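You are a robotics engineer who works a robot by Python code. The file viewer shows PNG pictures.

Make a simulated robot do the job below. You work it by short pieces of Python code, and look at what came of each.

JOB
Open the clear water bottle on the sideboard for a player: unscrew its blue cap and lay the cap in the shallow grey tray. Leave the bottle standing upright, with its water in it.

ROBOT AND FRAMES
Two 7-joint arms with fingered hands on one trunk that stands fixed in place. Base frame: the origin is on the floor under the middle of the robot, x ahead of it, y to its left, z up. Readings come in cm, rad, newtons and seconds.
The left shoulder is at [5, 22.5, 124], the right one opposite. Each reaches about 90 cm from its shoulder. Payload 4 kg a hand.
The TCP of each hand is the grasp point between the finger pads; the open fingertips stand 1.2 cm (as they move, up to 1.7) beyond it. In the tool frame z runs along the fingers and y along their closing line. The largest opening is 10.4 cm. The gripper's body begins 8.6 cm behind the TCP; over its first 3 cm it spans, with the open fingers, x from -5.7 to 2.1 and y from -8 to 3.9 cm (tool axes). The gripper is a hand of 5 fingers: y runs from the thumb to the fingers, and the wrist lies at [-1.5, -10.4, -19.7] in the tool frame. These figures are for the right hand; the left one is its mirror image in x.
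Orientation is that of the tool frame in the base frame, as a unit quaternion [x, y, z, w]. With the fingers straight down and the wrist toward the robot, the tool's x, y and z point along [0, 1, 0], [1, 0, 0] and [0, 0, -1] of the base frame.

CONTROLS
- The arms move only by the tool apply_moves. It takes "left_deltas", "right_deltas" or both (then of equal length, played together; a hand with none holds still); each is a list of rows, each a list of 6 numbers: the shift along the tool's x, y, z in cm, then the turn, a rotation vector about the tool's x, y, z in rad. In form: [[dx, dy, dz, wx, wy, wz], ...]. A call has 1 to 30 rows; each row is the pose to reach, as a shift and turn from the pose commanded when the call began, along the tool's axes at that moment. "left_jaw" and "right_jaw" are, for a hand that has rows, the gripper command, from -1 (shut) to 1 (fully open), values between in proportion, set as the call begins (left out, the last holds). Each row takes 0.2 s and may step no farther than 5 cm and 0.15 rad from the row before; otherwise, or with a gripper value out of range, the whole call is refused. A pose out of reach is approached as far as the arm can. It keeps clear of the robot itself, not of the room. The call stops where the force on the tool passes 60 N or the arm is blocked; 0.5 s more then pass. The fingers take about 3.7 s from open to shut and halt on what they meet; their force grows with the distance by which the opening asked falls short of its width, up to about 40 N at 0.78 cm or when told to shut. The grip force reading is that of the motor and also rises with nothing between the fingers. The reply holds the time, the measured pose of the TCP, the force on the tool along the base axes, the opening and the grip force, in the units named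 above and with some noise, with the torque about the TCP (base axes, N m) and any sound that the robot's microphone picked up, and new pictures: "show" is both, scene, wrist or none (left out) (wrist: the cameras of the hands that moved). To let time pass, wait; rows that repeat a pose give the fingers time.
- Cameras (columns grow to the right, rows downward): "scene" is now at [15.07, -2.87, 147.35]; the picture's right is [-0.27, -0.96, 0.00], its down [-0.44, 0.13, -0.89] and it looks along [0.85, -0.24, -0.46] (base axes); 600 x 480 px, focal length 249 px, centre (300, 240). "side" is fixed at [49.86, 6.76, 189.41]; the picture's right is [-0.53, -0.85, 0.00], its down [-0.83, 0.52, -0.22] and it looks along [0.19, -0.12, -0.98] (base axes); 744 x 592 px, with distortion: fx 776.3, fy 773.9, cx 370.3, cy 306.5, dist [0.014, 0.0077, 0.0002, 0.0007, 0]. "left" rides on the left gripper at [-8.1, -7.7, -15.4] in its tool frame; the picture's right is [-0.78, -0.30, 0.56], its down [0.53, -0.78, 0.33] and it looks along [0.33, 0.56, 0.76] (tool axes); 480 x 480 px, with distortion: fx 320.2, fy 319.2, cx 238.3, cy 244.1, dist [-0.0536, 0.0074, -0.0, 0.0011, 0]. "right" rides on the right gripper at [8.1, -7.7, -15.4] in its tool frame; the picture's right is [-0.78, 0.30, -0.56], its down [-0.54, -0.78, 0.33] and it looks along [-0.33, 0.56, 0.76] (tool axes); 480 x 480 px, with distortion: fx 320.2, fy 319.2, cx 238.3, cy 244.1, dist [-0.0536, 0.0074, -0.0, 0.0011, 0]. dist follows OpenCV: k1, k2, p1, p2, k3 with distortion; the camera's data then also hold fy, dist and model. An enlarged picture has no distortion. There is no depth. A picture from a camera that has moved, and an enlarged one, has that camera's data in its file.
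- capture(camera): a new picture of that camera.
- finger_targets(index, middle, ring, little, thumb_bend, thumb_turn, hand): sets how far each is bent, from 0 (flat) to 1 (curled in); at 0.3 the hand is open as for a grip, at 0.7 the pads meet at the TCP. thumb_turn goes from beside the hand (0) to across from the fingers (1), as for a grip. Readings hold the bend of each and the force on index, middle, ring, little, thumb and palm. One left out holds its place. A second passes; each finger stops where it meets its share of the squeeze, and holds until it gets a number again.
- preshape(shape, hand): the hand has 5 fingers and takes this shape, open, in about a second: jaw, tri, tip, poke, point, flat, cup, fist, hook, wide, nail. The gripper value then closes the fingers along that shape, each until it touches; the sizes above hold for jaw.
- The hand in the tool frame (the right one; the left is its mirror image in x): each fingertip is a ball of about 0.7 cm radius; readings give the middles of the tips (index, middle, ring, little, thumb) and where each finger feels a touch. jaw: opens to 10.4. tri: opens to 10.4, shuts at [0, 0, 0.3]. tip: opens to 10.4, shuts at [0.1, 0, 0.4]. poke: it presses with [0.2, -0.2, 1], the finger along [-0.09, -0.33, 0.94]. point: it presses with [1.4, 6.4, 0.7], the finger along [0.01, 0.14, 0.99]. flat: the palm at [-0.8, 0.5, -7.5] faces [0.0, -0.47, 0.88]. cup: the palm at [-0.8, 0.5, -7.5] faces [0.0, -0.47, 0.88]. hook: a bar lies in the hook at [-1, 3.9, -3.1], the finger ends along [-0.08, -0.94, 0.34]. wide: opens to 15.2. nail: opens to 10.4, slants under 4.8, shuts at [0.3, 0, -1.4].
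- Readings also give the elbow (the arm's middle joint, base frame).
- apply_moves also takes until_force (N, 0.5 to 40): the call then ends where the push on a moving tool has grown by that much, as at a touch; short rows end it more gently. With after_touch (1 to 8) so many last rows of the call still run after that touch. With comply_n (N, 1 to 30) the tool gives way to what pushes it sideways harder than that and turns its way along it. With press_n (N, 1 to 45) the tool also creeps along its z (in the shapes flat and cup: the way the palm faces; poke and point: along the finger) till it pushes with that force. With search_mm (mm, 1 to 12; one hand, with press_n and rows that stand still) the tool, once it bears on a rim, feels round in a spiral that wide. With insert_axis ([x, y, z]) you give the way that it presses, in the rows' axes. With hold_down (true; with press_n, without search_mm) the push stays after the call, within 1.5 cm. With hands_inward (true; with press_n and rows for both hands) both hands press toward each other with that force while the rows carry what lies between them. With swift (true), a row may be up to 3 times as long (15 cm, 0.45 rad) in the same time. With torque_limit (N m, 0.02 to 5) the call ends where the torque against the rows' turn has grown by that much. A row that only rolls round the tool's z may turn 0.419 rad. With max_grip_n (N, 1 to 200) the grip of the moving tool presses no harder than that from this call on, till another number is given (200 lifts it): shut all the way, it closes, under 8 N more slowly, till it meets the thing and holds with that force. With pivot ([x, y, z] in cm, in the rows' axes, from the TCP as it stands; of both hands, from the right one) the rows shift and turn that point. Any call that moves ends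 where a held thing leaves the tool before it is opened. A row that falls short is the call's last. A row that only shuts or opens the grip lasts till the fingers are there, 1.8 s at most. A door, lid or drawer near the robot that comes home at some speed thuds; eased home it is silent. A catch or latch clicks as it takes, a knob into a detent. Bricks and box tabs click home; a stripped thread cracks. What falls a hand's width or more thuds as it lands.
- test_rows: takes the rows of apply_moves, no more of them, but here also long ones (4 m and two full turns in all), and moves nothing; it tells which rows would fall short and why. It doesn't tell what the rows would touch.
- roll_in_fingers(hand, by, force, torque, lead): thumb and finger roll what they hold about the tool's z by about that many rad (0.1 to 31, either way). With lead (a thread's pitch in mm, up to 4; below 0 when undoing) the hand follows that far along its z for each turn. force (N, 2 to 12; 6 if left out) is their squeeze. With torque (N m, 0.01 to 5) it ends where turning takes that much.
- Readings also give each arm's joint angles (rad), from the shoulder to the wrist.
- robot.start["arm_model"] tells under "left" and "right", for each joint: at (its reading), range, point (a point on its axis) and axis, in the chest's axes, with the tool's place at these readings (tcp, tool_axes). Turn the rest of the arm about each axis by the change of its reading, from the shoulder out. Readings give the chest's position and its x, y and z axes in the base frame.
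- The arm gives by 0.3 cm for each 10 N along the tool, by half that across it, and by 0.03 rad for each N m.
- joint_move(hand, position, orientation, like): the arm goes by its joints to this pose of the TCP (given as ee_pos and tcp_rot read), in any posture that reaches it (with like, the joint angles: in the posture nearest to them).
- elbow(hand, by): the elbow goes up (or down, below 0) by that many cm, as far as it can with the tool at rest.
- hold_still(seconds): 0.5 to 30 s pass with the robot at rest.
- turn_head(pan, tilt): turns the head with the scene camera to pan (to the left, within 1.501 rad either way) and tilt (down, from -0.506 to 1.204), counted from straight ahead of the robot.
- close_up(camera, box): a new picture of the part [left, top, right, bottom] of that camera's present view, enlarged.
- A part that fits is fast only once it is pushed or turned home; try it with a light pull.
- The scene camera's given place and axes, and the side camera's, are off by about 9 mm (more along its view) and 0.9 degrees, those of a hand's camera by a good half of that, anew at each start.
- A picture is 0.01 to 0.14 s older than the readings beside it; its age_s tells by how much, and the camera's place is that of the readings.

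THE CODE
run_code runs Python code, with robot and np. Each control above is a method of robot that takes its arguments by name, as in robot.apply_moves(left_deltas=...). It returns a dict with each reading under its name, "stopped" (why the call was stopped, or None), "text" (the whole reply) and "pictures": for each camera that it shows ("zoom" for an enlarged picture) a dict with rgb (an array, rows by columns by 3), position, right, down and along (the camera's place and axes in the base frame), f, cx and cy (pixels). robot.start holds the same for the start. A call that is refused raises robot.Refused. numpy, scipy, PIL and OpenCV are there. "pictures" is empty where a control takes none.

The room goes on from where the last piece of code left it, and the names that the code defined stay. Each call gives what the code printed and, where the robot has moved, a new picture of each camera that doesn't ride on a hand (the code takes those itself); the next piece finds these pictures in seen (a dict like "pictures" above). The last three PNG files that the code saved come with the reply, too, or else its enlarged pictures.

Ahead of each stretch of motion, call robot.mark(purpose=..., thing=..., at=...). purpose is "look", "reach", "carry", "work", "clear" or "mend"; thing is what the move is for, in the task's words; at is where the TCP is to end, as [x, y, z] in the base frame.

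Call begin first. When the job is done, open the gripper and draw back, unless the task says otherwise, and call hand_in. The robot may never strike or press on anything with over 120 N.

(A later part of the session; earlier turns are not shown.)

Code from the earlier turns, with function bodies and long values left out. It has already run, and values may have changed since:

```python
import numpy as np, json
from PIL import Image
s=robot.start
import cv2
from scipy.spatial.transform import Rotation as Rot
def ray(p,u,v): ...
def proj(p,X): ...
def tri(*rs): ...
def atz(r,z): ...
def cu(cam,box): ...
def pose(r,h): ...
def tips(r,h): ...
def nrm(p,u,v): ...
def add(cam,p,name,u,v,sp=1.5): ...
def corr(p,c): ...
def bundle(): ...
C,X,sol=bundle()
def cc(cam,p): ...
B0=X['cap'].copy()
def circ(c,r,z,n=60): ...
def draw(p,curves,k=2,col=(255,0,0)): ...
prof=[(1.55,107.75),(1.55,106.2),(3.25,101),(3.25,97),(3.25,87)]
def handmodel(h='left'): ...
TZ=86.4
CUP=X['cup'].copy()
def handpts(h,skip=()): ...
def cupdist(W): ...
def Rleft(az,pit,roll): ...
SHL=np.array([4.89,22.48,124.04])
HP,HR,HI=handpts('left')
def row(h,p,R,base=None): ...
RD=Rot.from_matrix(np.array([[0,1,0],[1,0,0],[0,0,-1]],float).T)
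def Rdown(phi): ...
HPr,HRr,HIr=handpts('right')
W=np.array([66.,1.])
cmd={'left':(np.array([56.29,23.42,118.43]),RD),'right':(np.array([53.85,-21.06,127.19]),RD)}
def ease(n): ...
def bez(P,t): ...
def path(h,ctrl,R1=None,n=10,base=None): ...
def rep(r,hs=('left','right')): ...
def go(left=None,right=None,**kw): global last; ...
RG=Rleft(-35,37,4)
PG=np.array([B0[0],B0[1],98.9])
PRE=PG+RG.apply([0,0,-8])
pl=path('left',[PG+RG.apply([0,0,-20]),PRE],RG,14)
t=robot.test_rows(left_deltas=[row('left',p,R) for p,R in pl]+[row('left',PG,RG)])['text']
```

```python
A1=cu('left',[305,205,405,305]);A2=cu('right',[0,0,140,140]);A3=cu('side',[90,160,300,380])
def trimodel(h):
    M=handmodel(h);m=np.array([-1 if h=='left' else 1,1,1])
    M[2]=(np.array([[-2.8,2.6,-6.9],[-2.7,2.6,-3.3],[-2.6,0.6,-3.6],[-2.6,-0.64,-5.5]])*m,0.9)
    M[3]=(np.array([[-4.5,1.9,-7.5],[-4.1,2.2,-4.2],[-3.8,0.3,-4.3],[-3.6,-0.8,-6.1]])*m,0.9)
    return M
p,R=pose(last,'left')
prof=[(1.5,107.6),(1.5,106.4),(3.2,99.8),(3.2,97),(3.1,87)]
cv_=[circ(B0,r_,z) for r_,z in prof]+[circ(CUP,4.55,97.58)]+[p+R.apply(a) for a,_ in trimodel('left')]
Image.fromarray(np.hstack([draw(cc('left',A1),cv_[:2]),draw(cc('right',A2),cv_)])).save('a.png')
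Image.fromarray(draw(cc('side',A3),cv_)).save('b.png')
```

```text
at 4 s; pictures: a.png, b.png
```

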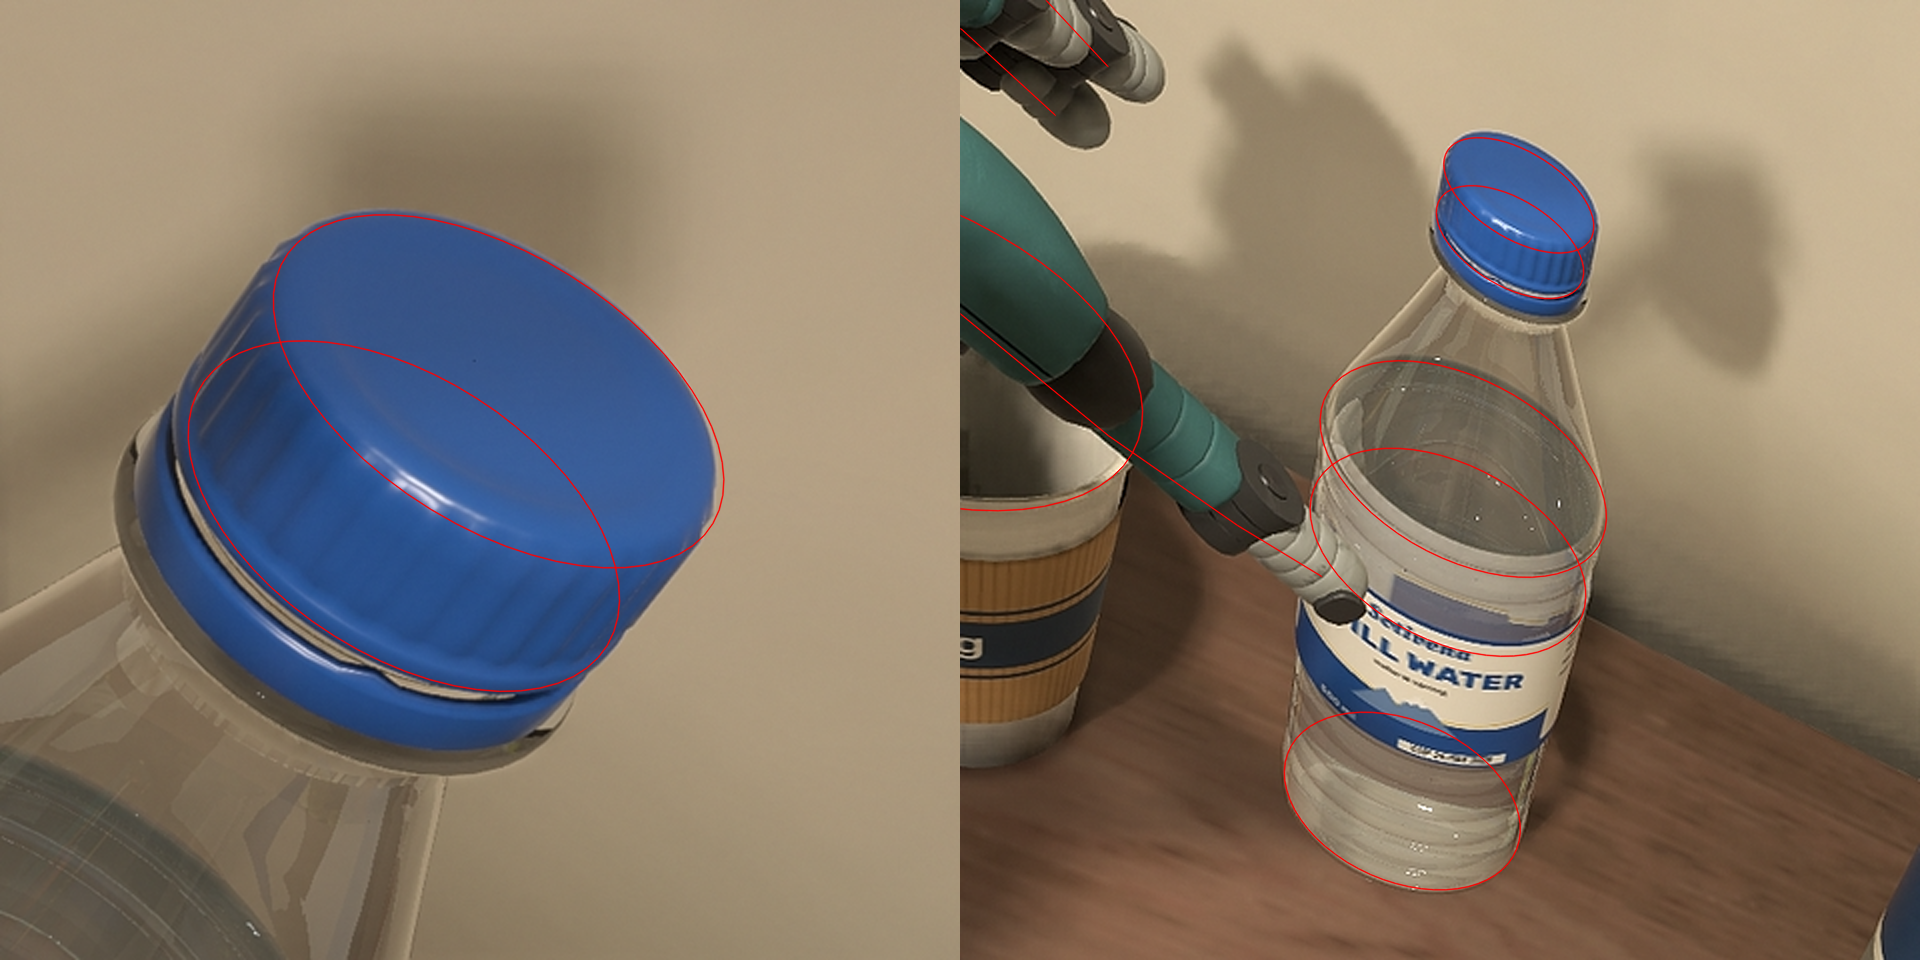

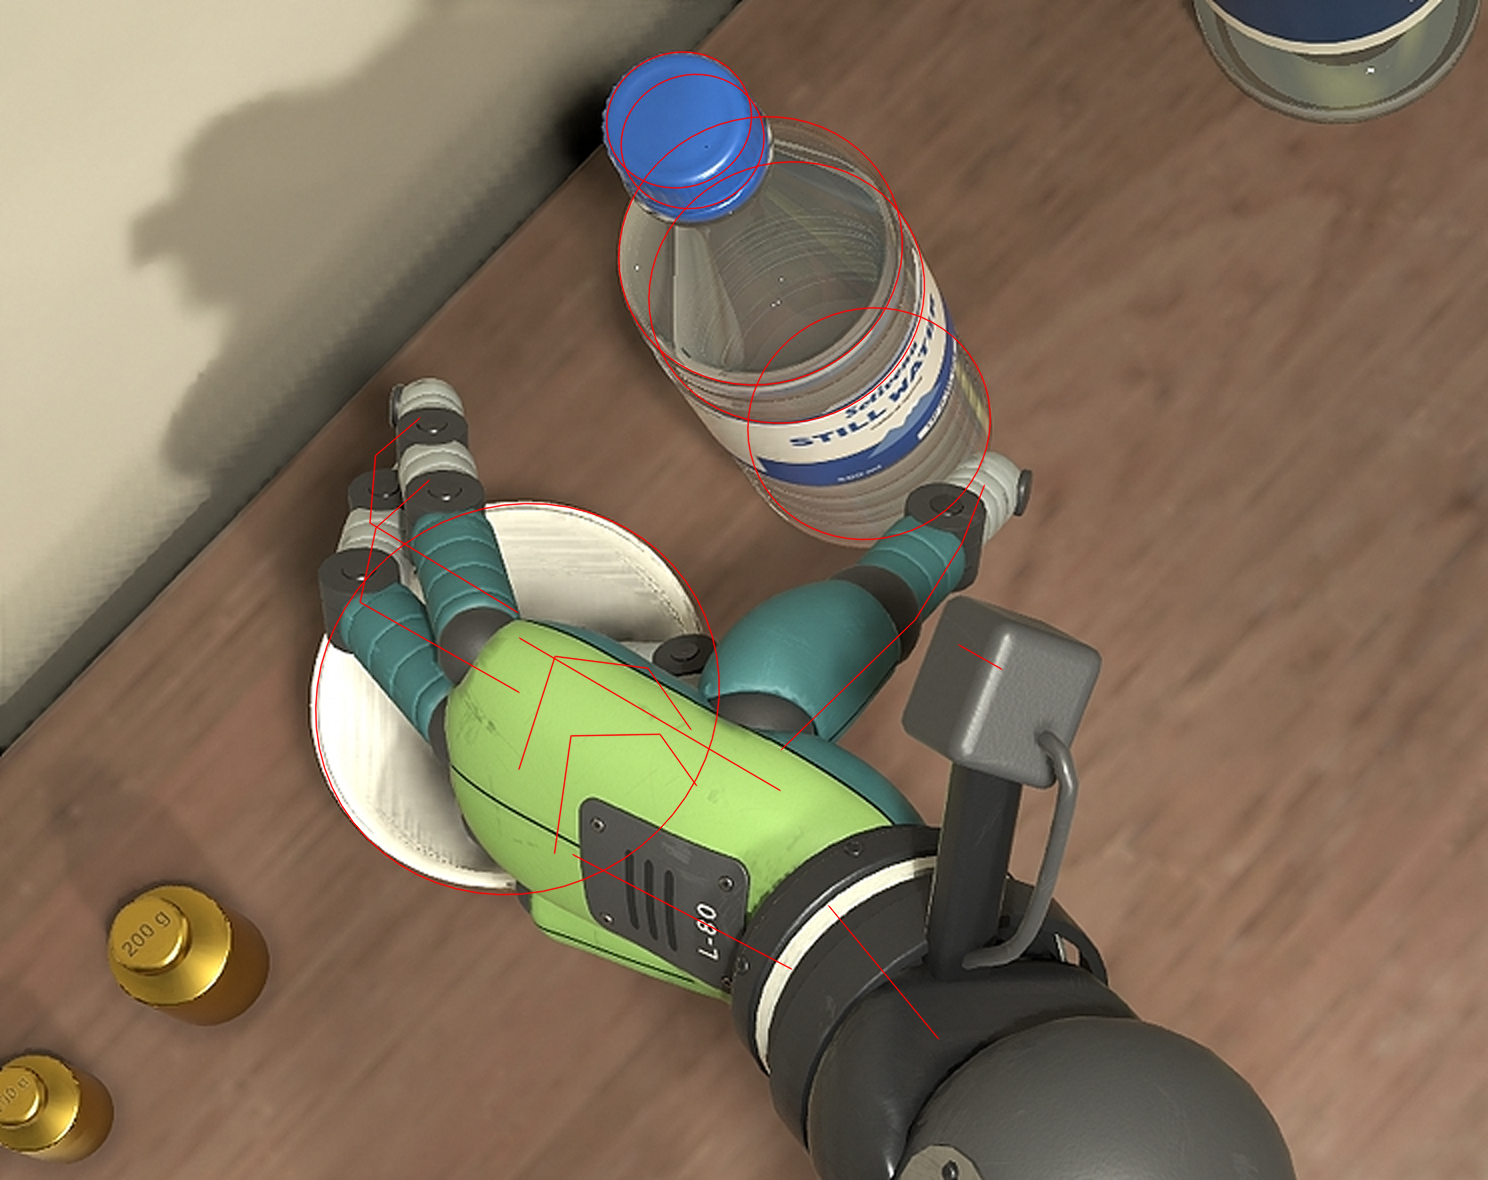

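```python
q=cc('side',A3)
def totool(q,u,v,xt,p,R):
    o,d=ray(q,u,v);o=R.inv().apply(o-p);d=R.inv().apply(d);return o+d*(xt-o[0])/d[0]
for n,u,v,xt in [('idx mcp',478,648,-1.1),('idx pip',446,489,-1.75),('idx dip',432,424,-1.55),('idx tip',432,410,-0.75),('mid pip',355,570,-0.1),('mid dip',383,489,0.1),('ring dip',683,651,1.9),('th tip',993,484,0),('th ip',945,502,-0.85)]:
    print(n,totool(q,u/2,v/2,xt,p,R))
A4=cu('left',[110,220,230,340]);A5=cu('right',[0,0,90,90]);A6=cu('scene',[160,240,240,330])
Image.fromarray(np.hstack([draw(cc('left',A4),cv_[5:10]),draw(cc('scene',A6),cv_[5:10])])).save('a.png')
```

```text
idx mcp [-1.1   2.84 -7.86]
idx pip [-1.75  4.34 -3.64]
idx dip [-1.55  5.2  -1.18]
idx tip [-0.75  5.64  0.41]
mid pip [-0.1   6.16 -4.41]
mid dip [ 0.1   6.34 -1.35]
ring dip [ 1.9  -0.23 -3.81]
th tip [ 0.   -6.19  0.25]
th ip [-0.85 -5.44 -1.65]
at 4 s; pictures: none, as the robot has not moved
```

```python
cnt=[0]
def show(im):
    cnt[0]+=1;Image.fromarray(im).save('v%03d.png'%cnt[0])
show(np.hstack([draw(cc('left',A4),cv_[5:6]),draw(cc('scene',A6),cv_[5:6])]))
def trimodel(h):
    F=[([[0.9,2.9,-7.6],[0.85,4.5,-3.7],[0.8,5.35,-1.25],[0.75,5.8,0.3]],0.9),
       ([[-1.0,3.4,-7.6],[-1.0,6.2,-4.4],[-0.95,6.4,-1.4],[-0.9,5.9,0.4]],0.9),
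       ([[-2.8,2.9,-7.6],[-2.7,2.4,-3.4],[-2.6,-0.2,-3.8],[-2.6,-0.64,-5.5]],0.9),
       ([[-4.6,2.2,-8.3],[-4.2,1.8,-4.6],[-3.9,-0.3,-4.6],[-3.6,-0.8,-6.1]],0.9),
       ([[0,-1.0,-7.5],[0,-3.6,-4.4]],1.6),([[0,-3.8,-4.0],[0,-5.4,-1.7],[0,-6.05,0.25]],0.95),
       ([[-4.4,1.8,-8.6],[-4.2,-3.5,-11.5]],1.4),([[0.9,2.4,-8.0],[0.6,-3.5,-11.5]],1.4),
       ([[-1.5,-5.5,-13.2],[-1.5,-7.1,-15.3]],3.8),([[-1.5,-10.4,-19.7],[-1.5,-10.4,-19.7]],4.0),([[8.1,-7.7,-15.4],[8.6,-8.6,-16.6]],2.0)]
    m=np.array([-1 if h=='left' else 1,1,1])
    return [(np.array(a,float)*m,r) for a,r in F]
def mpts(M):
    P=[];Rd=[];I=[]
    for j,(a,r) in enumerate(M):
        for i in range(len(a)-1):
            for t in np.linspace(0,1,6): P.append(a[i]*(1-t)+a[i+1]*t);Rd.append(r);I.append(j)
    return np.array(P),np.array(Rd),np.array(I)
HP,HR,HI=mpts(trimodel('left'))
for az,pit,roll,z in [(-35,37,4,98.9),(-35,37,4,99.1),(-35,39,5,99.1),(-38,40,6,99.1),(-30,36,5,99.1)]:
    R=Rleft(az,pit,roll);p=np.r_[B0[:2],z];Wp=p+R.apply(HP);d=cupdist(Wp)-HR
    db=np.hypot(*(Wp[:,:2]-B0[:2]).T)-HR-np.interp(Wp[:,2],[99.8,105.3,108,108.1],[3.2,1.65,1.6,0])
    print(az,pit,roll,z,'w %.2f'%np.linalg.norm(p+R.apply([1.5,-10.4,-19.7])-SHL),'cup',[round(d[HI==j].min(),1) for j in (1,2,3,6,8)],'bottle',[round(db[HI==j].min(),1) for j in (2,3,4,7)])
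```

```text
-35 37 4 98.9 w 67.48 cup [np.float64(2.8), np.float64(1.2), np.float64(-0.1), np.float64(1.6), np.float64(6.1)] bottle [np.float64(0.5), np.float64(1.9), np.float64(0.8), np.float64(2.9)]
-35 37 4 99.1 w 67.44 cup [np.float64(3.0), np.float64(1.3), np.float64(0.1), np.float64(1.8), np.float64(6.2)] bottle [np.float64(0.5), np.float64(1.9), np.float64(0.8), np.float64(3.0)]
-35 39 5 99.1 w 67.62 cup [np.float64(3.2), np.float64(1.5), np.float64(0.4), np.float64(2.1), np.float64(6.5)] bottle [np.float64(0.4), np.float64(1.9), np.float64(0.8), np.float64(2.8)]
-38 40 6 99.1 w 67.49 cup [np.float64(3.5), np.float64(1.6), np.float64(0.5), np.float64(2.3), np.float64(6.3)] bottle [np.float64(0.4), np.float64(1.9), np.float64(0.8), np.float64(2.7)]
-30 36 5 99.1 w 67.79 cup [np.float64(2.7), np.float64(1.3), np.float64(0.2), np.float64(1.6), np.float64(6.7)] bottle [np.float64(0.5), np.float64(1.9), np.float64(0.9), np.float64(3.0)]
at 4 s; pictures: none, as the robot has not moved
```

```python
def show(im):
    cnt[0]+=1
    k=min(1,1900/max(im.shape[:2]))
    if k<1: im=cv2.resize(im,None,fx=k,fy=k,interpolation=cv2.INTER_AREA)
    Image.fromarray(im).save('v%03d.png'%cnt[0])
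p,R=pose(last,'left')
cv_=[circ(CUP,4.55,97.58)]+[p+R.apply(a) for a,_ in trimodel('left')[:4]]
show(np.hstack([draw(cc('left',A4),cv_),draw(cc('scene',A6),cv_)]))
RG=Rleft(-38,40,5.5);PG=np.r_[B0[:2],99.0]
pl=path('left',[PG+RG.apply([-0.8,0,-3]),PG],RG,9)
for p,R in pl:
    Wp=p+R.apply(HP);db=np.hypot(*(Wp[:,:2]-B0[:2]).T)-HR-np.interp(Wp[:,2],[99.8,105.3,108,108.1],[3.2,1.65,1.6,0])
    print(p,round((cupdist(Wp)-HR).min(),2),round(db.min(),2))
print(robot.test_rows(left_deltas=[row('left',p,R) for p,R in pl])['text'])
```

```text
[ 83.6   10.12 103.6 ] 4.46 4.91
[ 84.14   9.78 103.29] 4.16 4.39
[ 85.     9.23 102.74] 3.73 3.61
[ 85.92   8.65 102.09] 3.18 2.9
[ 86.81   8.09 101.36] 2.52 2.36
[ 87.65   7.57 100.55] 1.77 1.98
[88.34  7.15 99.74] 1.0 1.11
[88.73  6.92 99.19] 0.51 0.58
[88.85  6.85 99.  ] 0.35 0.44
every row is in reach
left fingertips at the last pose, as now bent (base frame): [[93.0, 10.9, 100.0], [92.3, 11.7, 98.6], [83.7, 9.8, 100.5], [82.8, 10.4, 100.1], [85.3, 2.1, 98.3]]
at 4 s; pictures: scene, side, v002.png
```

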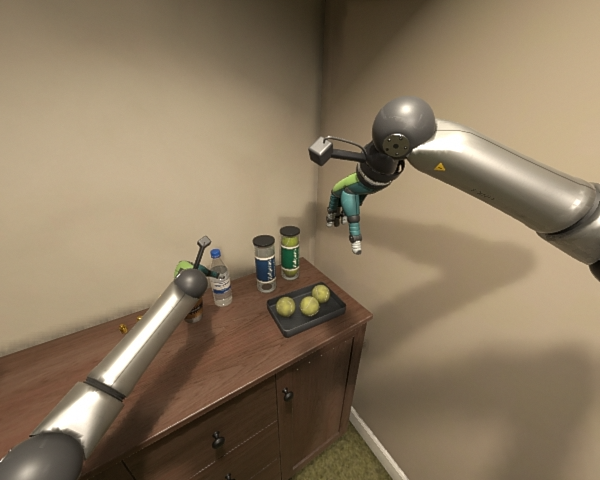

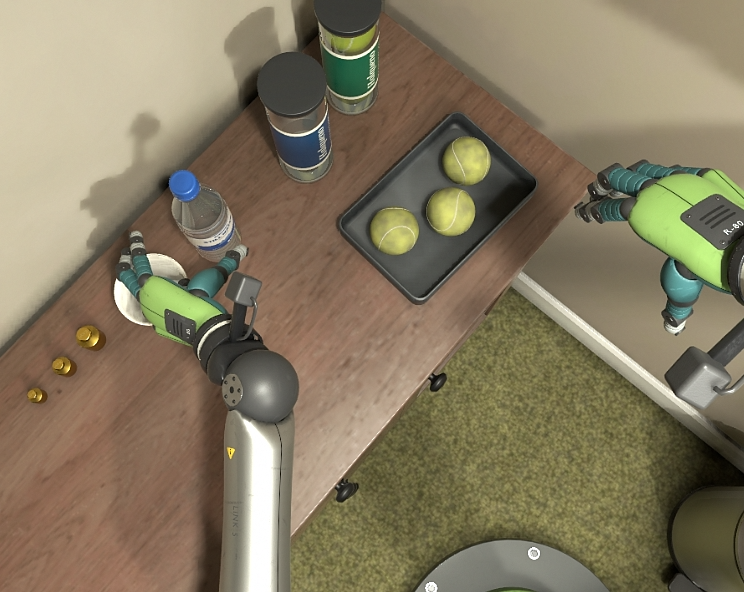

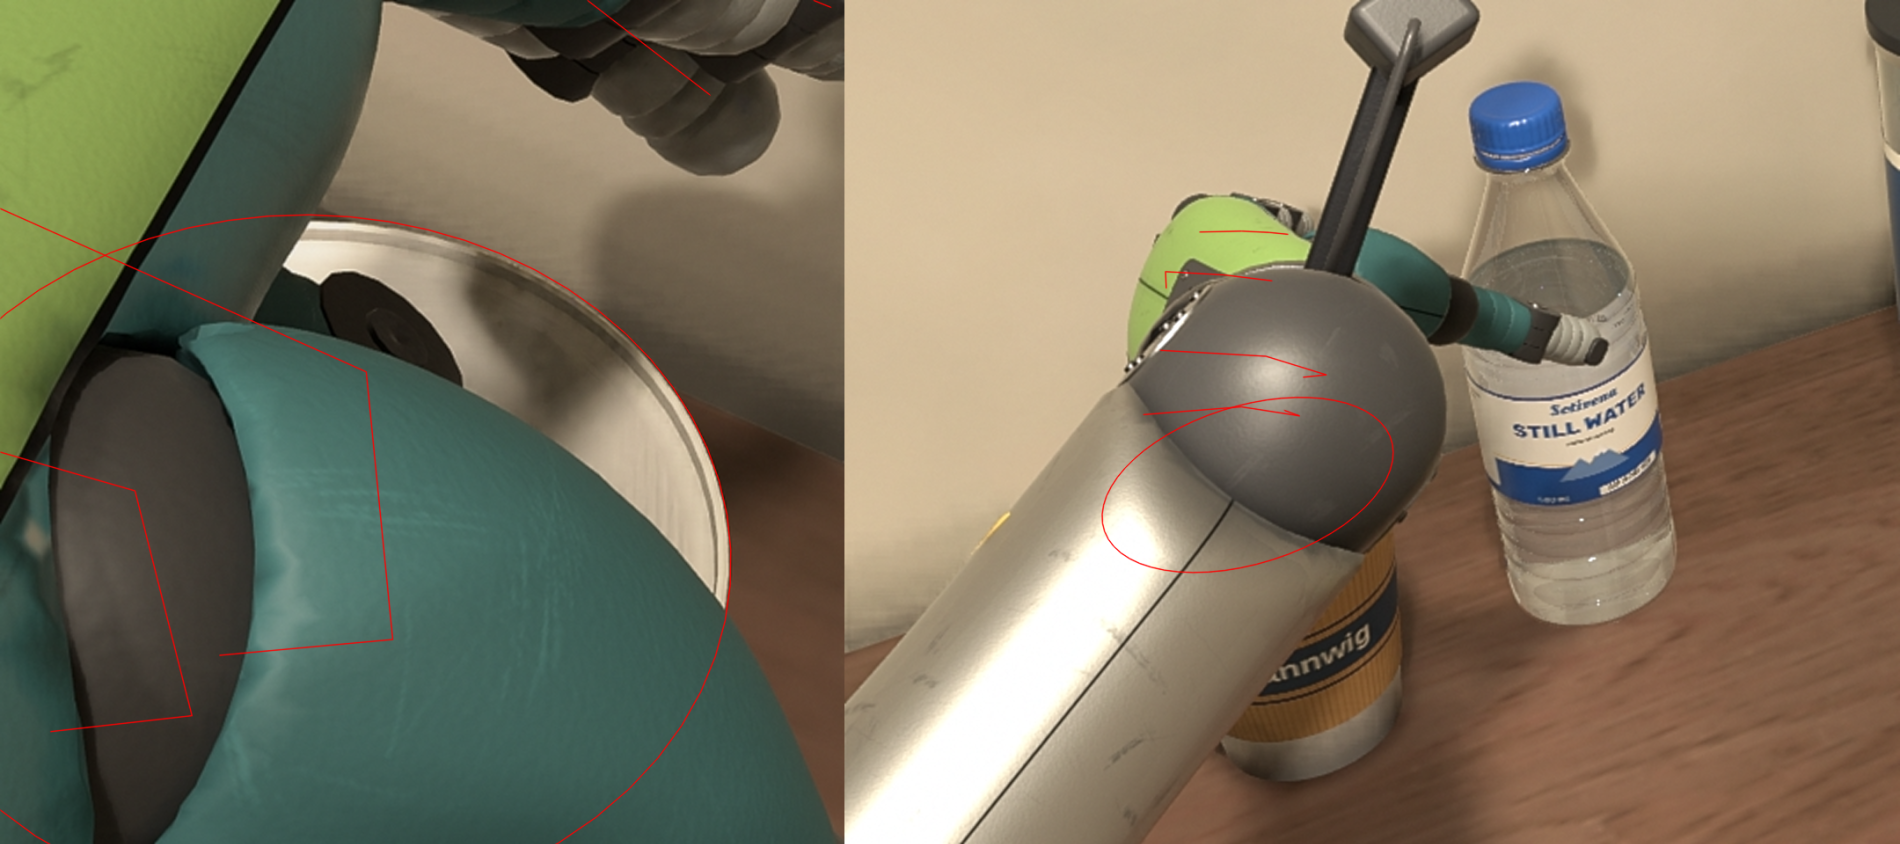

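```python
robot.mark(purpose='reach',thing='clear water bottle',at=PG.tolist())
r=go(left=pl,left_jaw=0.6,show='wrist');rep(r,['left'])
print(tips(r,'left'))
bc=[circ(B0,r_,z) for r_,z in prof]+[circ(CUP,4.55,97.58)]
show(np.hstack([draw(cc('left',r['pictures']['left']),bc),draw(cc('right',cu('right',[0,0,140,140])),bc)]))
show(draw(cc('side',cu('side',[90,150,300,350])),bc))
```

```text
t 6.6 stopped None
left pos [88.82  6.85 98.83] err [-0.03  0.   -0.17] rot err deg [ 0.09 -0.01 -0.11]
   left_contact_force [0.4, -0.1, 0.4]
   left_torque [-0.02, -0.02, -0.04]
   left_gripper_width 8.44
   left_grasp_force 0.1
   left_shape tri
   left_bend [0.38, 0.38, 0.95, 0.96, 0.37, 0.98]
   left_finger forces [0.0, 0.0, 0.0, 0.0, 0.0, 0.0]
   left_fingertips [[-0.8, 4.91, 0.42], [0.91, 4.96, 0.3], [2.6, -0.64, -5.52], [3.75, -0.82, -6.08], [-0.01, -5.02, 0.31]]
   left_joint angles [1.22, -0.063, -0.911, 0.415, -0.037, -0.648, 2.033]
   left_elbow [38.1, 18.49, 113.08]
["left joints allow a turn about the tool's z of: [0.698, -0.175]"]
[[ 92.47  10.15  99.65]
 [ 91.64  11.02  98.43]
 [ 83.69   9.87 100.32]
 [ 82.69  10.49  99.79]
 [ 85.94   2.78  98.15]]
at 7 s; pictures: scene, side, v003.png, v004.png
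```

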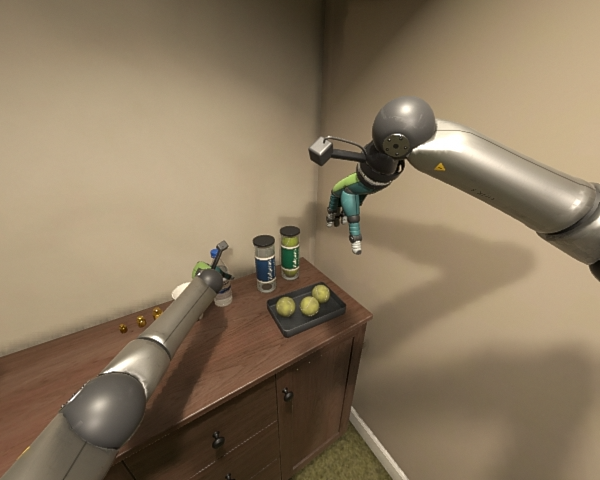

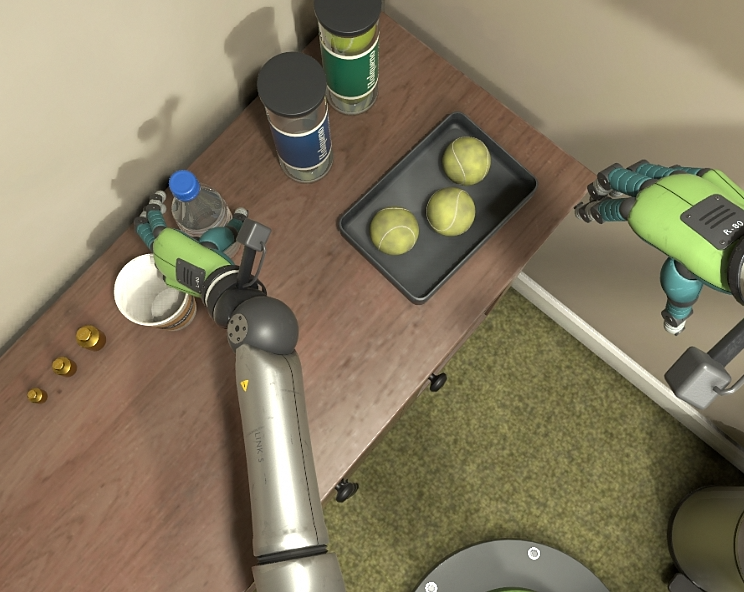

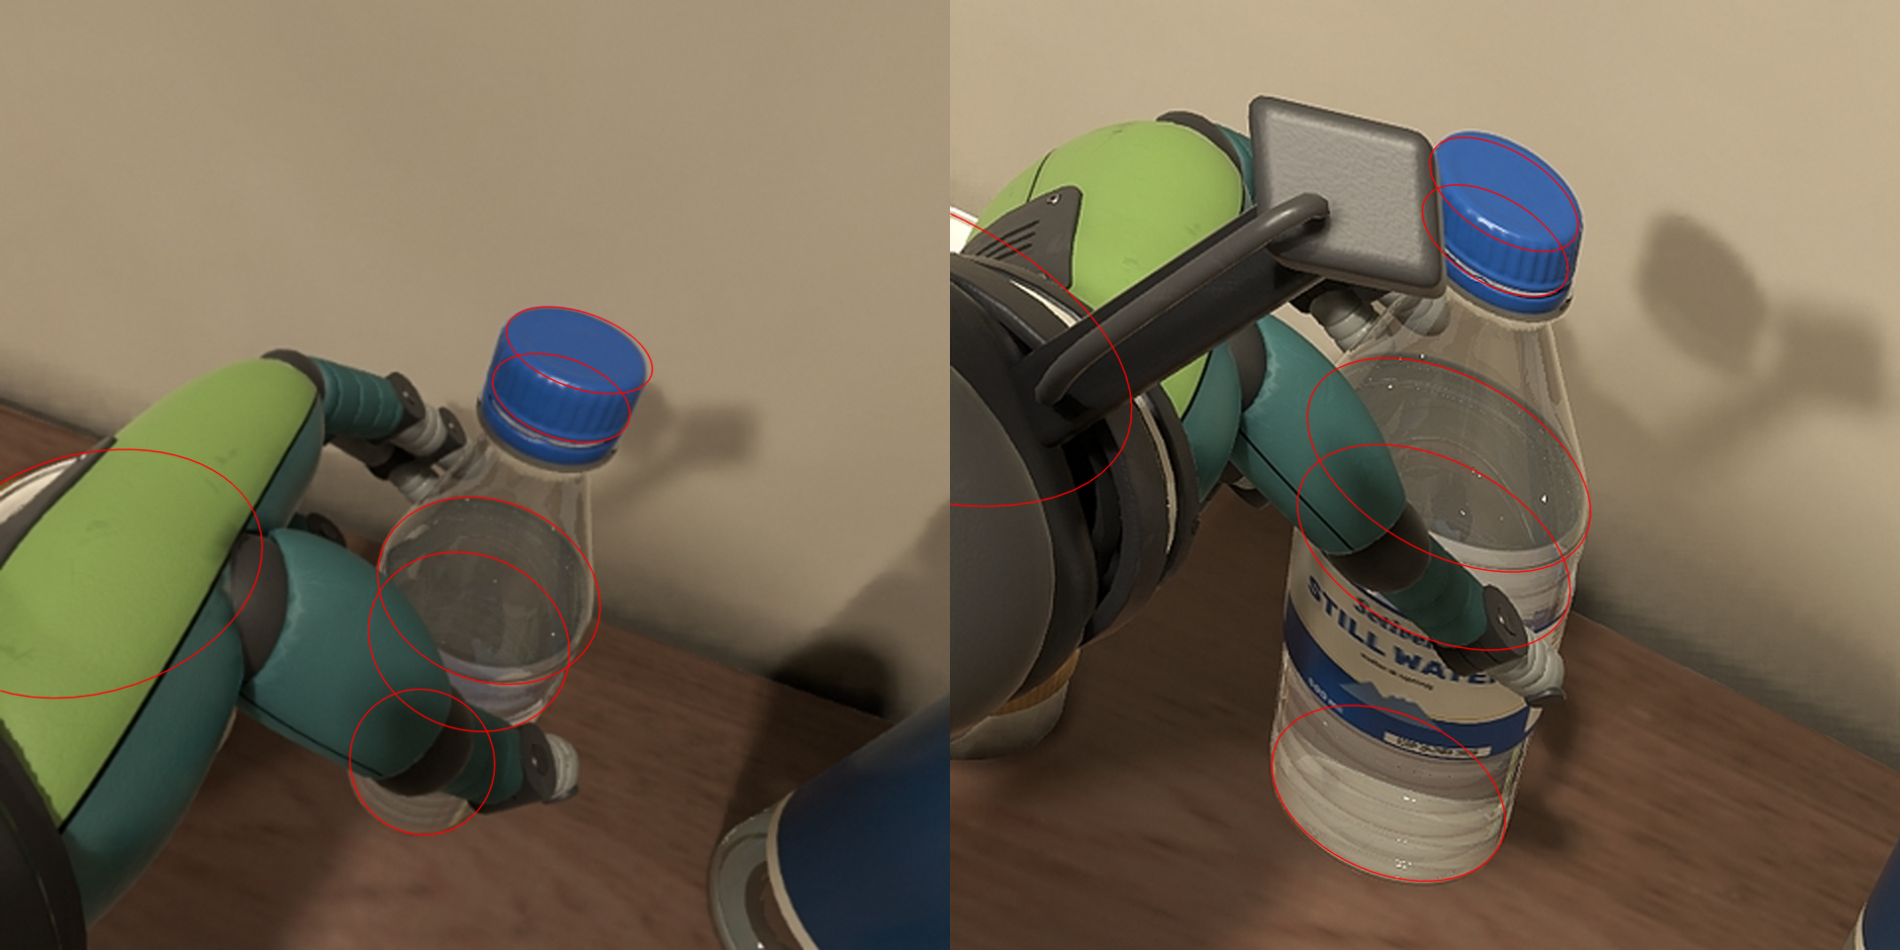

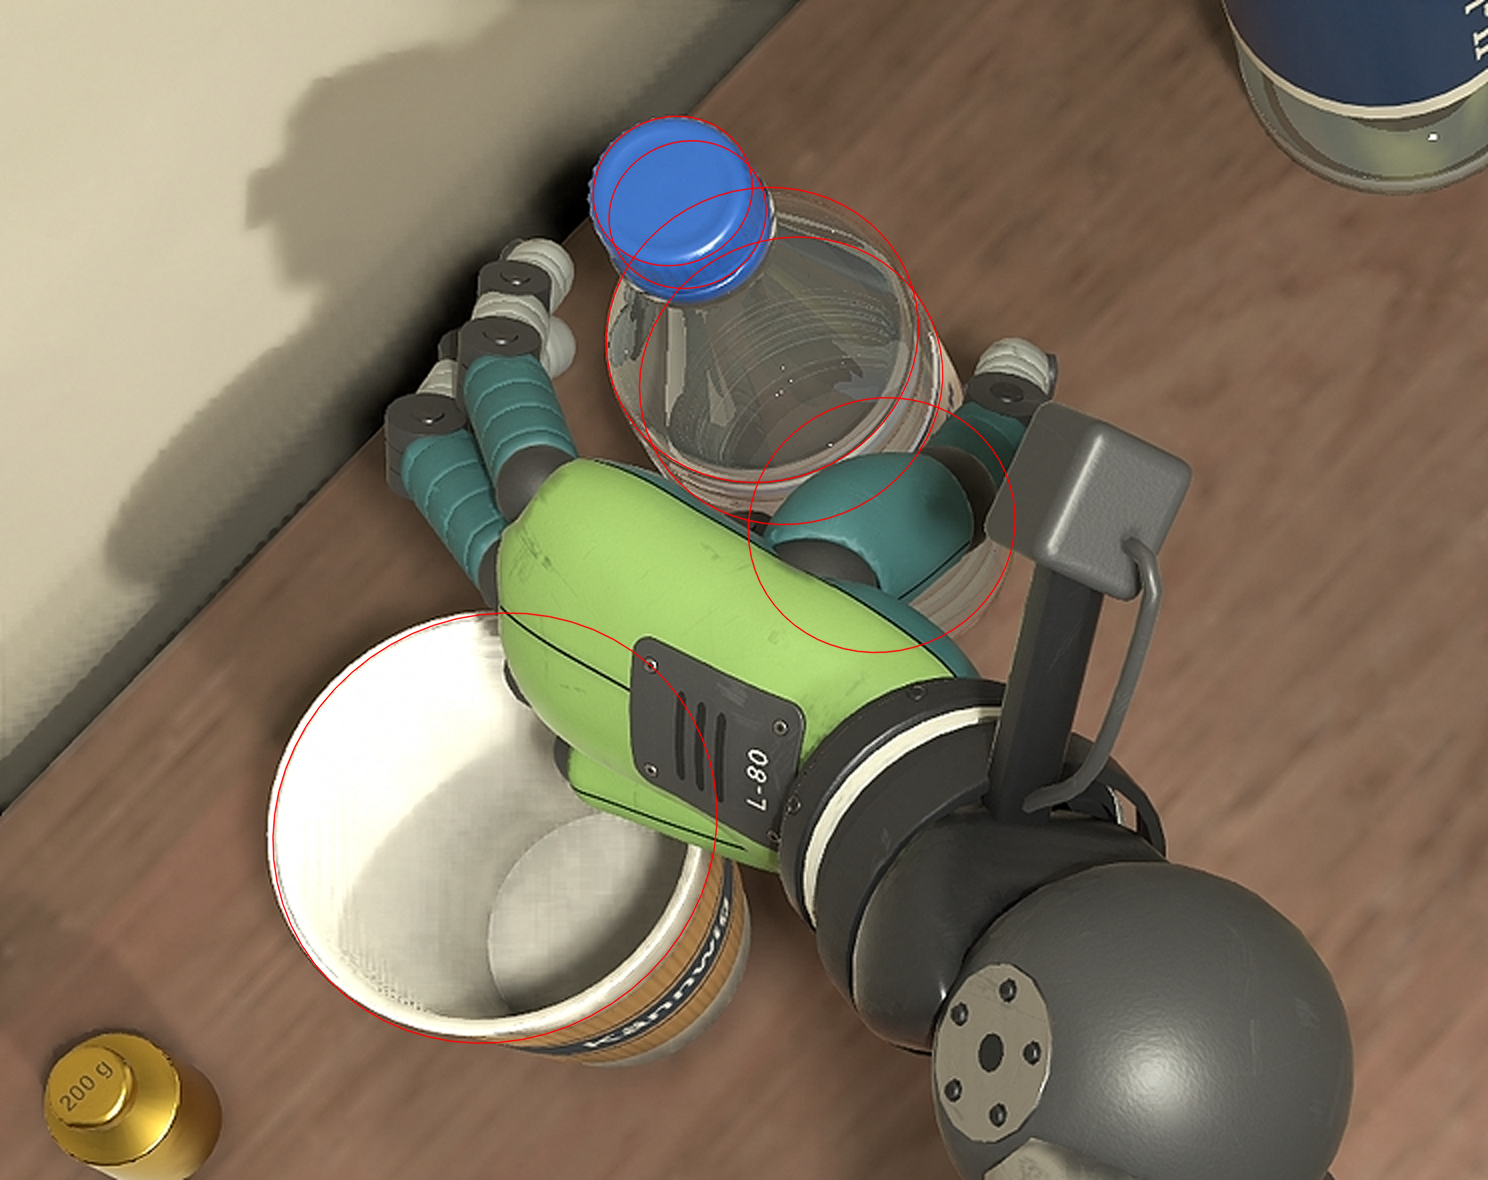

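```python
r=go(left=[cmd['left']],left_jaw=-1,max_grip_n=28,show='wrist');rep(r,['left'])
print(tips(r,'left'))
GL=r
show(np.hstack([draw(cc('left',r['pictures']['left']),bc),draw(cc('right',cu('right',[0,0,140,140])),bc)]))
show(draw(cc('side',cu('side',[90,150,300,350])),bc))
```

```text
t 8.7 stopped None
left pos [88.84  6.8  98.86] err [-0.01 -0.05 -0.14] rot err deg [ 0.19 -0.05 -0.06]
   left_contact_force [-0.1, -1.4, -0.4]
   left_mean force [0.22, -0.05, 0.17]
   left_torque [0.0, 0.0, 0.0]
   left_gripper_width 4.81
   left_grasp_force 28.4
   left_shape tri
   left_bend [0.5, 0.49, 0.98, 1.0, 0.55, 1.0]
   left_finger forces [12.5, 13.5, 0.0, 0.1, 26.8, 0.0]
   left_fingertips [[-0.83, 3.39, 0.35], [0.88, 3.54, 0.35], [2.43, -0.77, -6.05], [3.57, -0.79, -6.73], [0.0, -3.39, 0.27]]
Traceback (most recent call last):
  File "code16", line 2, in <module>
    r=go(left=[cmd['left']],left_jaw=-1,max_grip_n=28,show='wrist');rep(r,['left'])
                                                                    ~~~^^^^^^^^^^^^
  File "code10", line 25, in rep
    if k.startswith(h+'_') and k[len(h)+1:] not in('ee_pos','tcp_rot'): print('  ',k,np.array(r[k]).tolist())
                                                                                     ~~~~~~~~^^^^^^
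ValueError: setting an array element with a sequence. The requested array has an inhomogeneous shape after 1 dimensions. The detected shape was (5,) + inhomogeneous part.
at 9 s; pictures: scene, side
```

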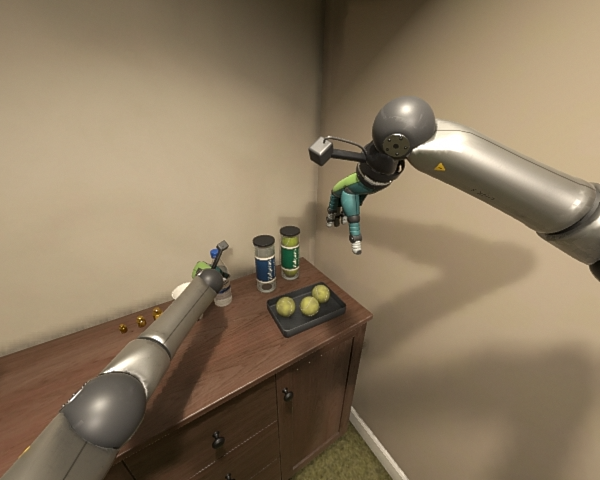

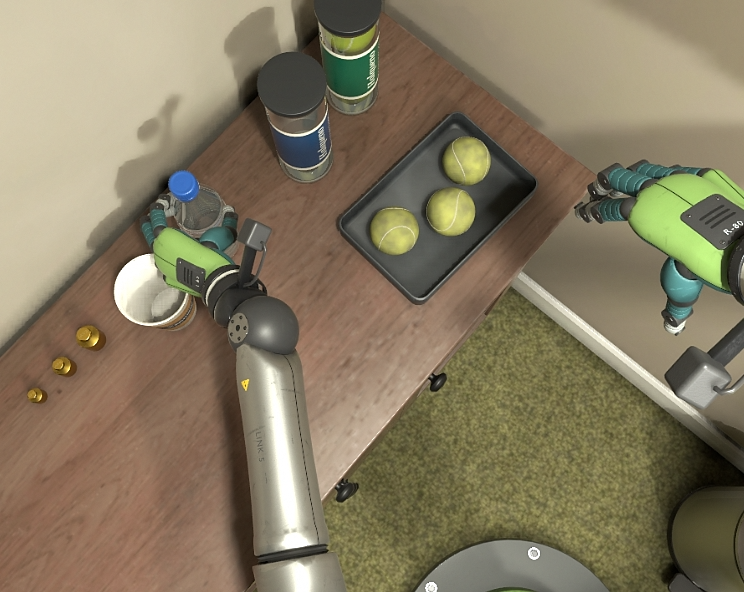

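```python
def rep(r,hs=('left','right')):
    print('t',r['time'],'stopped',r['stopped'])
    for h in hs:
        p,R=pose(r,h)
        print(h,'pos',p,'err',p-cmd[h][0],'rot err deg',np.degrees((R*cmd[h][1].inv()).as_rotvec()))
        for k in r:
            if k.startswith(h+'_') and k[len(h)+1:] not in('ee_pos','tcp_rot','shape'): print('  ',k,r[k].tolist() if isinstance(r[k],np.ndarray) else r[k])
    print([l for l in r['text'].split('\n') if not l.startswith(('left_','right_','chest','head','time'))])
rep(r,['left'])
print(tips(r,'left'))
GL=r
show(np.hstack([draw(cc('left',r['pictures']['left']),bc),draw(cc('right',cu('right',[0,0,140,140])),bc)]))
show(draw(cc('side',cu('side',[130,160,260,270])),bc))
```

```text
t 8.7 stopped None
left pos [88.84  6.8  98.86] err [-0.01 -0.05 -0.14] rot err deg [ 0.19 -0.05 -0.06]
   left_contact_force [-0.1, -1.4, -0.4]
   left_mean force [0.22, -0.05, 0.17]
   left_torque [0.0, 0.0, 0.0]
   left_gripper_width 4.81
   left_grasp_force 28.4
   left_bend [0.5, 0.49, 0.98, 1.0, 0.55, 1.0]
   left_finger forces [12.5, 13.5, 0.0, 0.1, 26.8, 0.0]
   left_fingertips [[-0.83, 3.39, 0.35], [0.88, 3.54, 0.35], [2.43, -0.77, -6.05], [3.57, -0.79, -6.73], [0.0, -3.39, 0.27]]
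   left_touch [[-0.74, 2.83, 0.45], [0.81, 3.09, 0.38], None, None, [0.1, -2.99, 0.34]]
   left_joint angles [1.222, -0.065, -0.911, 0.415, -0.038, -0.648, 2.035]
   left_elbow [38.1, 18.49, 113.08]
["left joints allow a turn about the tool's z of: [0.698, -0.175]"]
[[ 91.53   8.93  99.6 ]
 [ 90.83   9.83  98.32]
 [ 83.37   9.86 100.81]
 [ 82.39  10.65 100.38]
 [ 86.93   4.03  98.35]]
at 9 s; pictures: v005.png, v006.png
```

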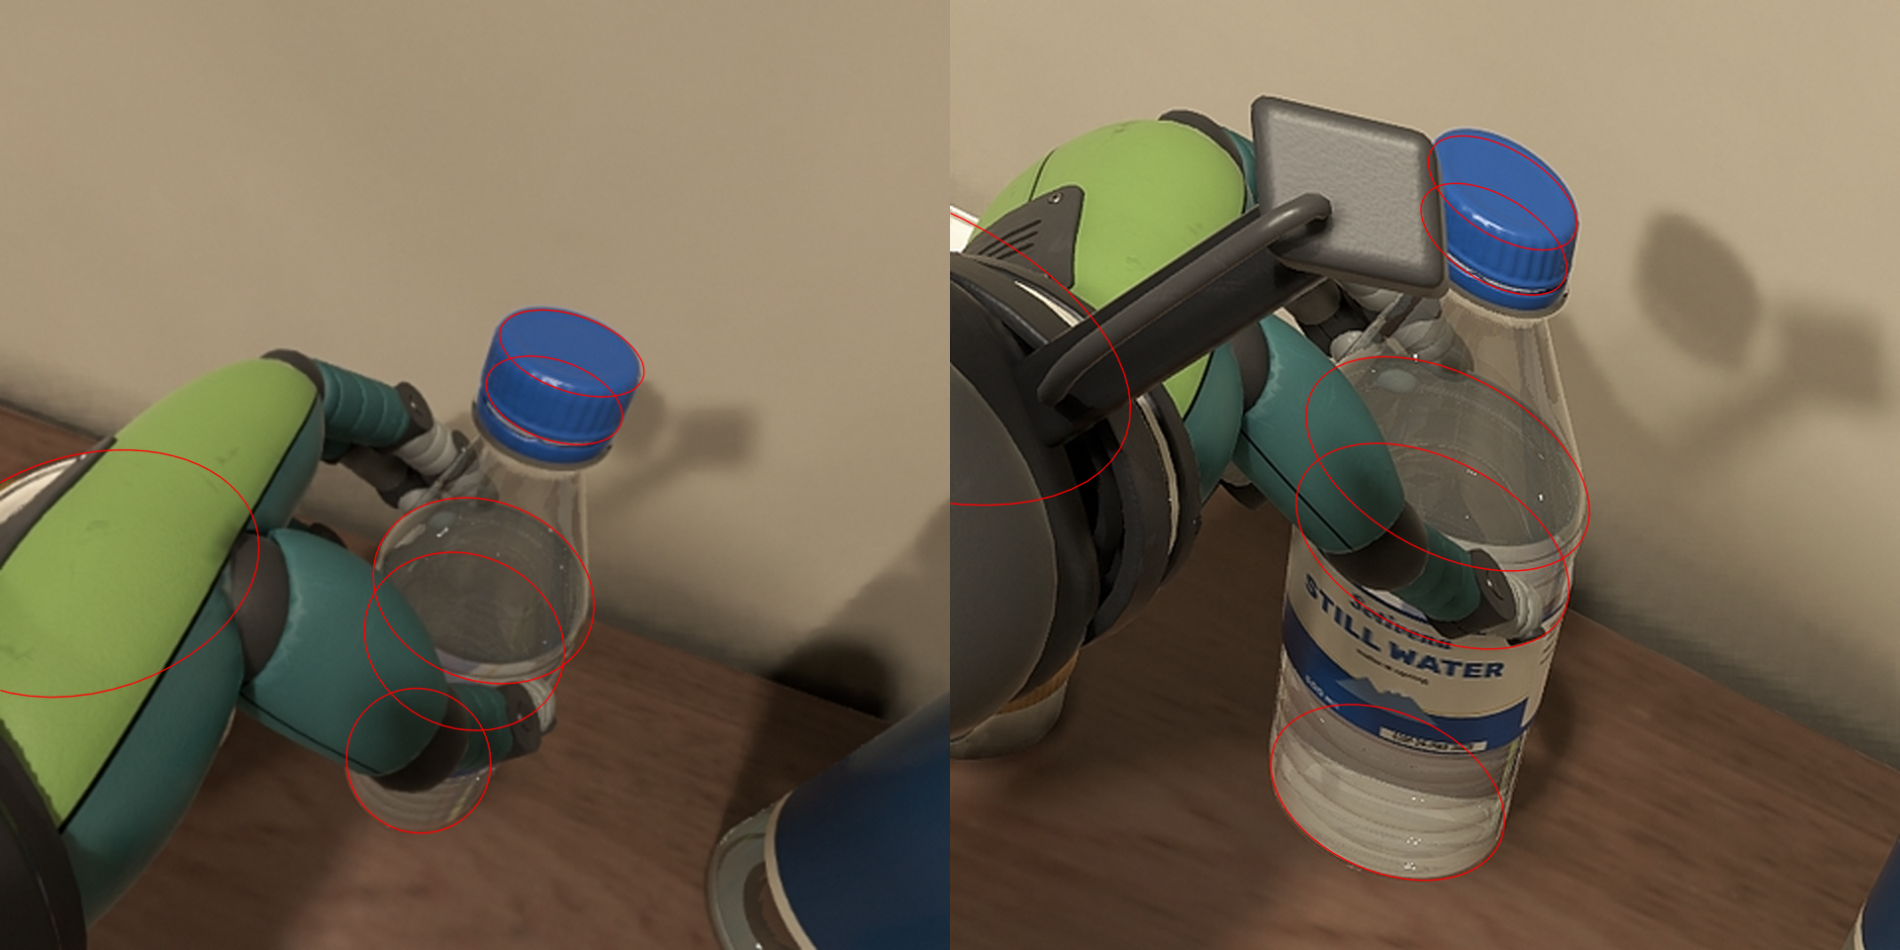

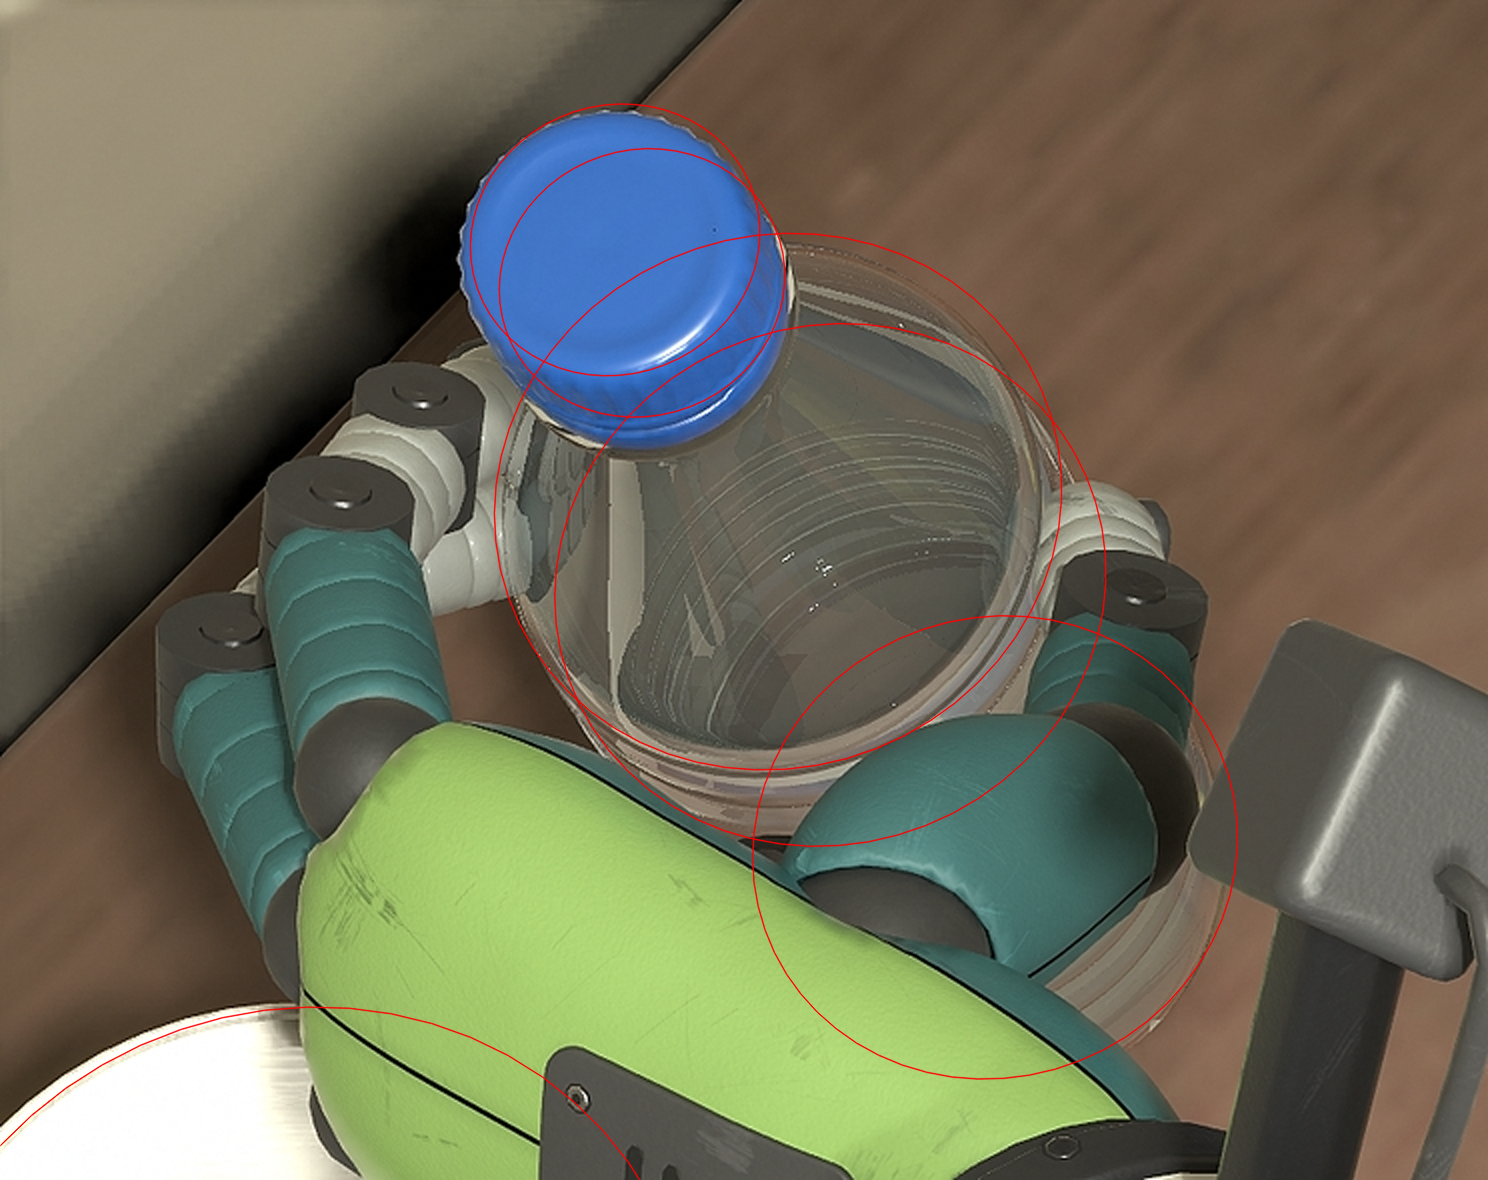

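```python
for Wt in ([66,0],[64,0],[68,-1]):
  for azl in (-70,-90):
    Lr=[row('left',[87,6,102],RG),row('left',np.r_[Wt,99],Rleft(azl,40,5.5))]
    Rw=[[0]*6,[0]*6,row('right',np.r_[Wt,116],Rdown(-80))]
    phs=[-80,-90,-100,-110,-120,-130,-80,-40,0,30,40,45,50]
    for phi in phs: Rw.append(row('right',np.r_[Wt,107.5],Rdown(phi)))
    Lr+= [Lr[-1]]*(len(Rw)-2)
    print(Wt,azl,robot.test_rows(left_deltas=Lr,right_deltas=Rw)['text'].split('\n')[0])
print(dict(enumerate(phs,4)))
```

```text
[66, 0] -70 right hand would fall short: row 6, 7, 8, 9, 10, 16 (row 6: joint 2 at its end (1 is at the shoulder); short by 0.0 cm and 0.192 rad; no clear posture reaches the last pose from here)
[66, 0] -90 right hand would fall short: row 6, 7, 8, 9, 10, 16 (row 6: joint 2 at its end (1 is at the shoulder); short by 0.0 cm and 0.192 rad; no clear posture reaches the last pose from here)
[64, 0] -70 right hand would fall short: row 7, 8, 9, 10 (row 7: joint 2, 6 at its end (1 is at the shoulder); short by 0.0 cm and 0.175 rad; no clear posture reaches the last pose from here)
[64, 0] -90 right hand would fall short: row 7, 8, 9, 10 (row 7: joint 2, 6 at its end (1 is at the shoulder); short by 0.0 cm and 0.175 rad; no clear posture reaches the last pose from here)
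[68, -1] -70 right hand would fall short: row 3, 5, 6, 7, 8, 9, 10, 16 (row 3: the arm is stretched; short by 0.5 cm and 0.017 rad; no clear posture reaches the last pose from here)
[68, -1] -90 right hand would fall short: row 3, 5, 6, 7, 8, 9, 10, 16 (row 3: joint 2 at its end (1 is at the shoulder); short by 0.5 cm and 0.017 rad; no clear posture reaches the last pose from here)
{4: -80, 5: -90, 6: -100, 7: -110, 8: -120, 9: -130, 10: -80, 11: -40, 12: 0, 13: 30, 14: 40, 15: 45, 16: 50}
at 9 s; pictures: scene, side
```

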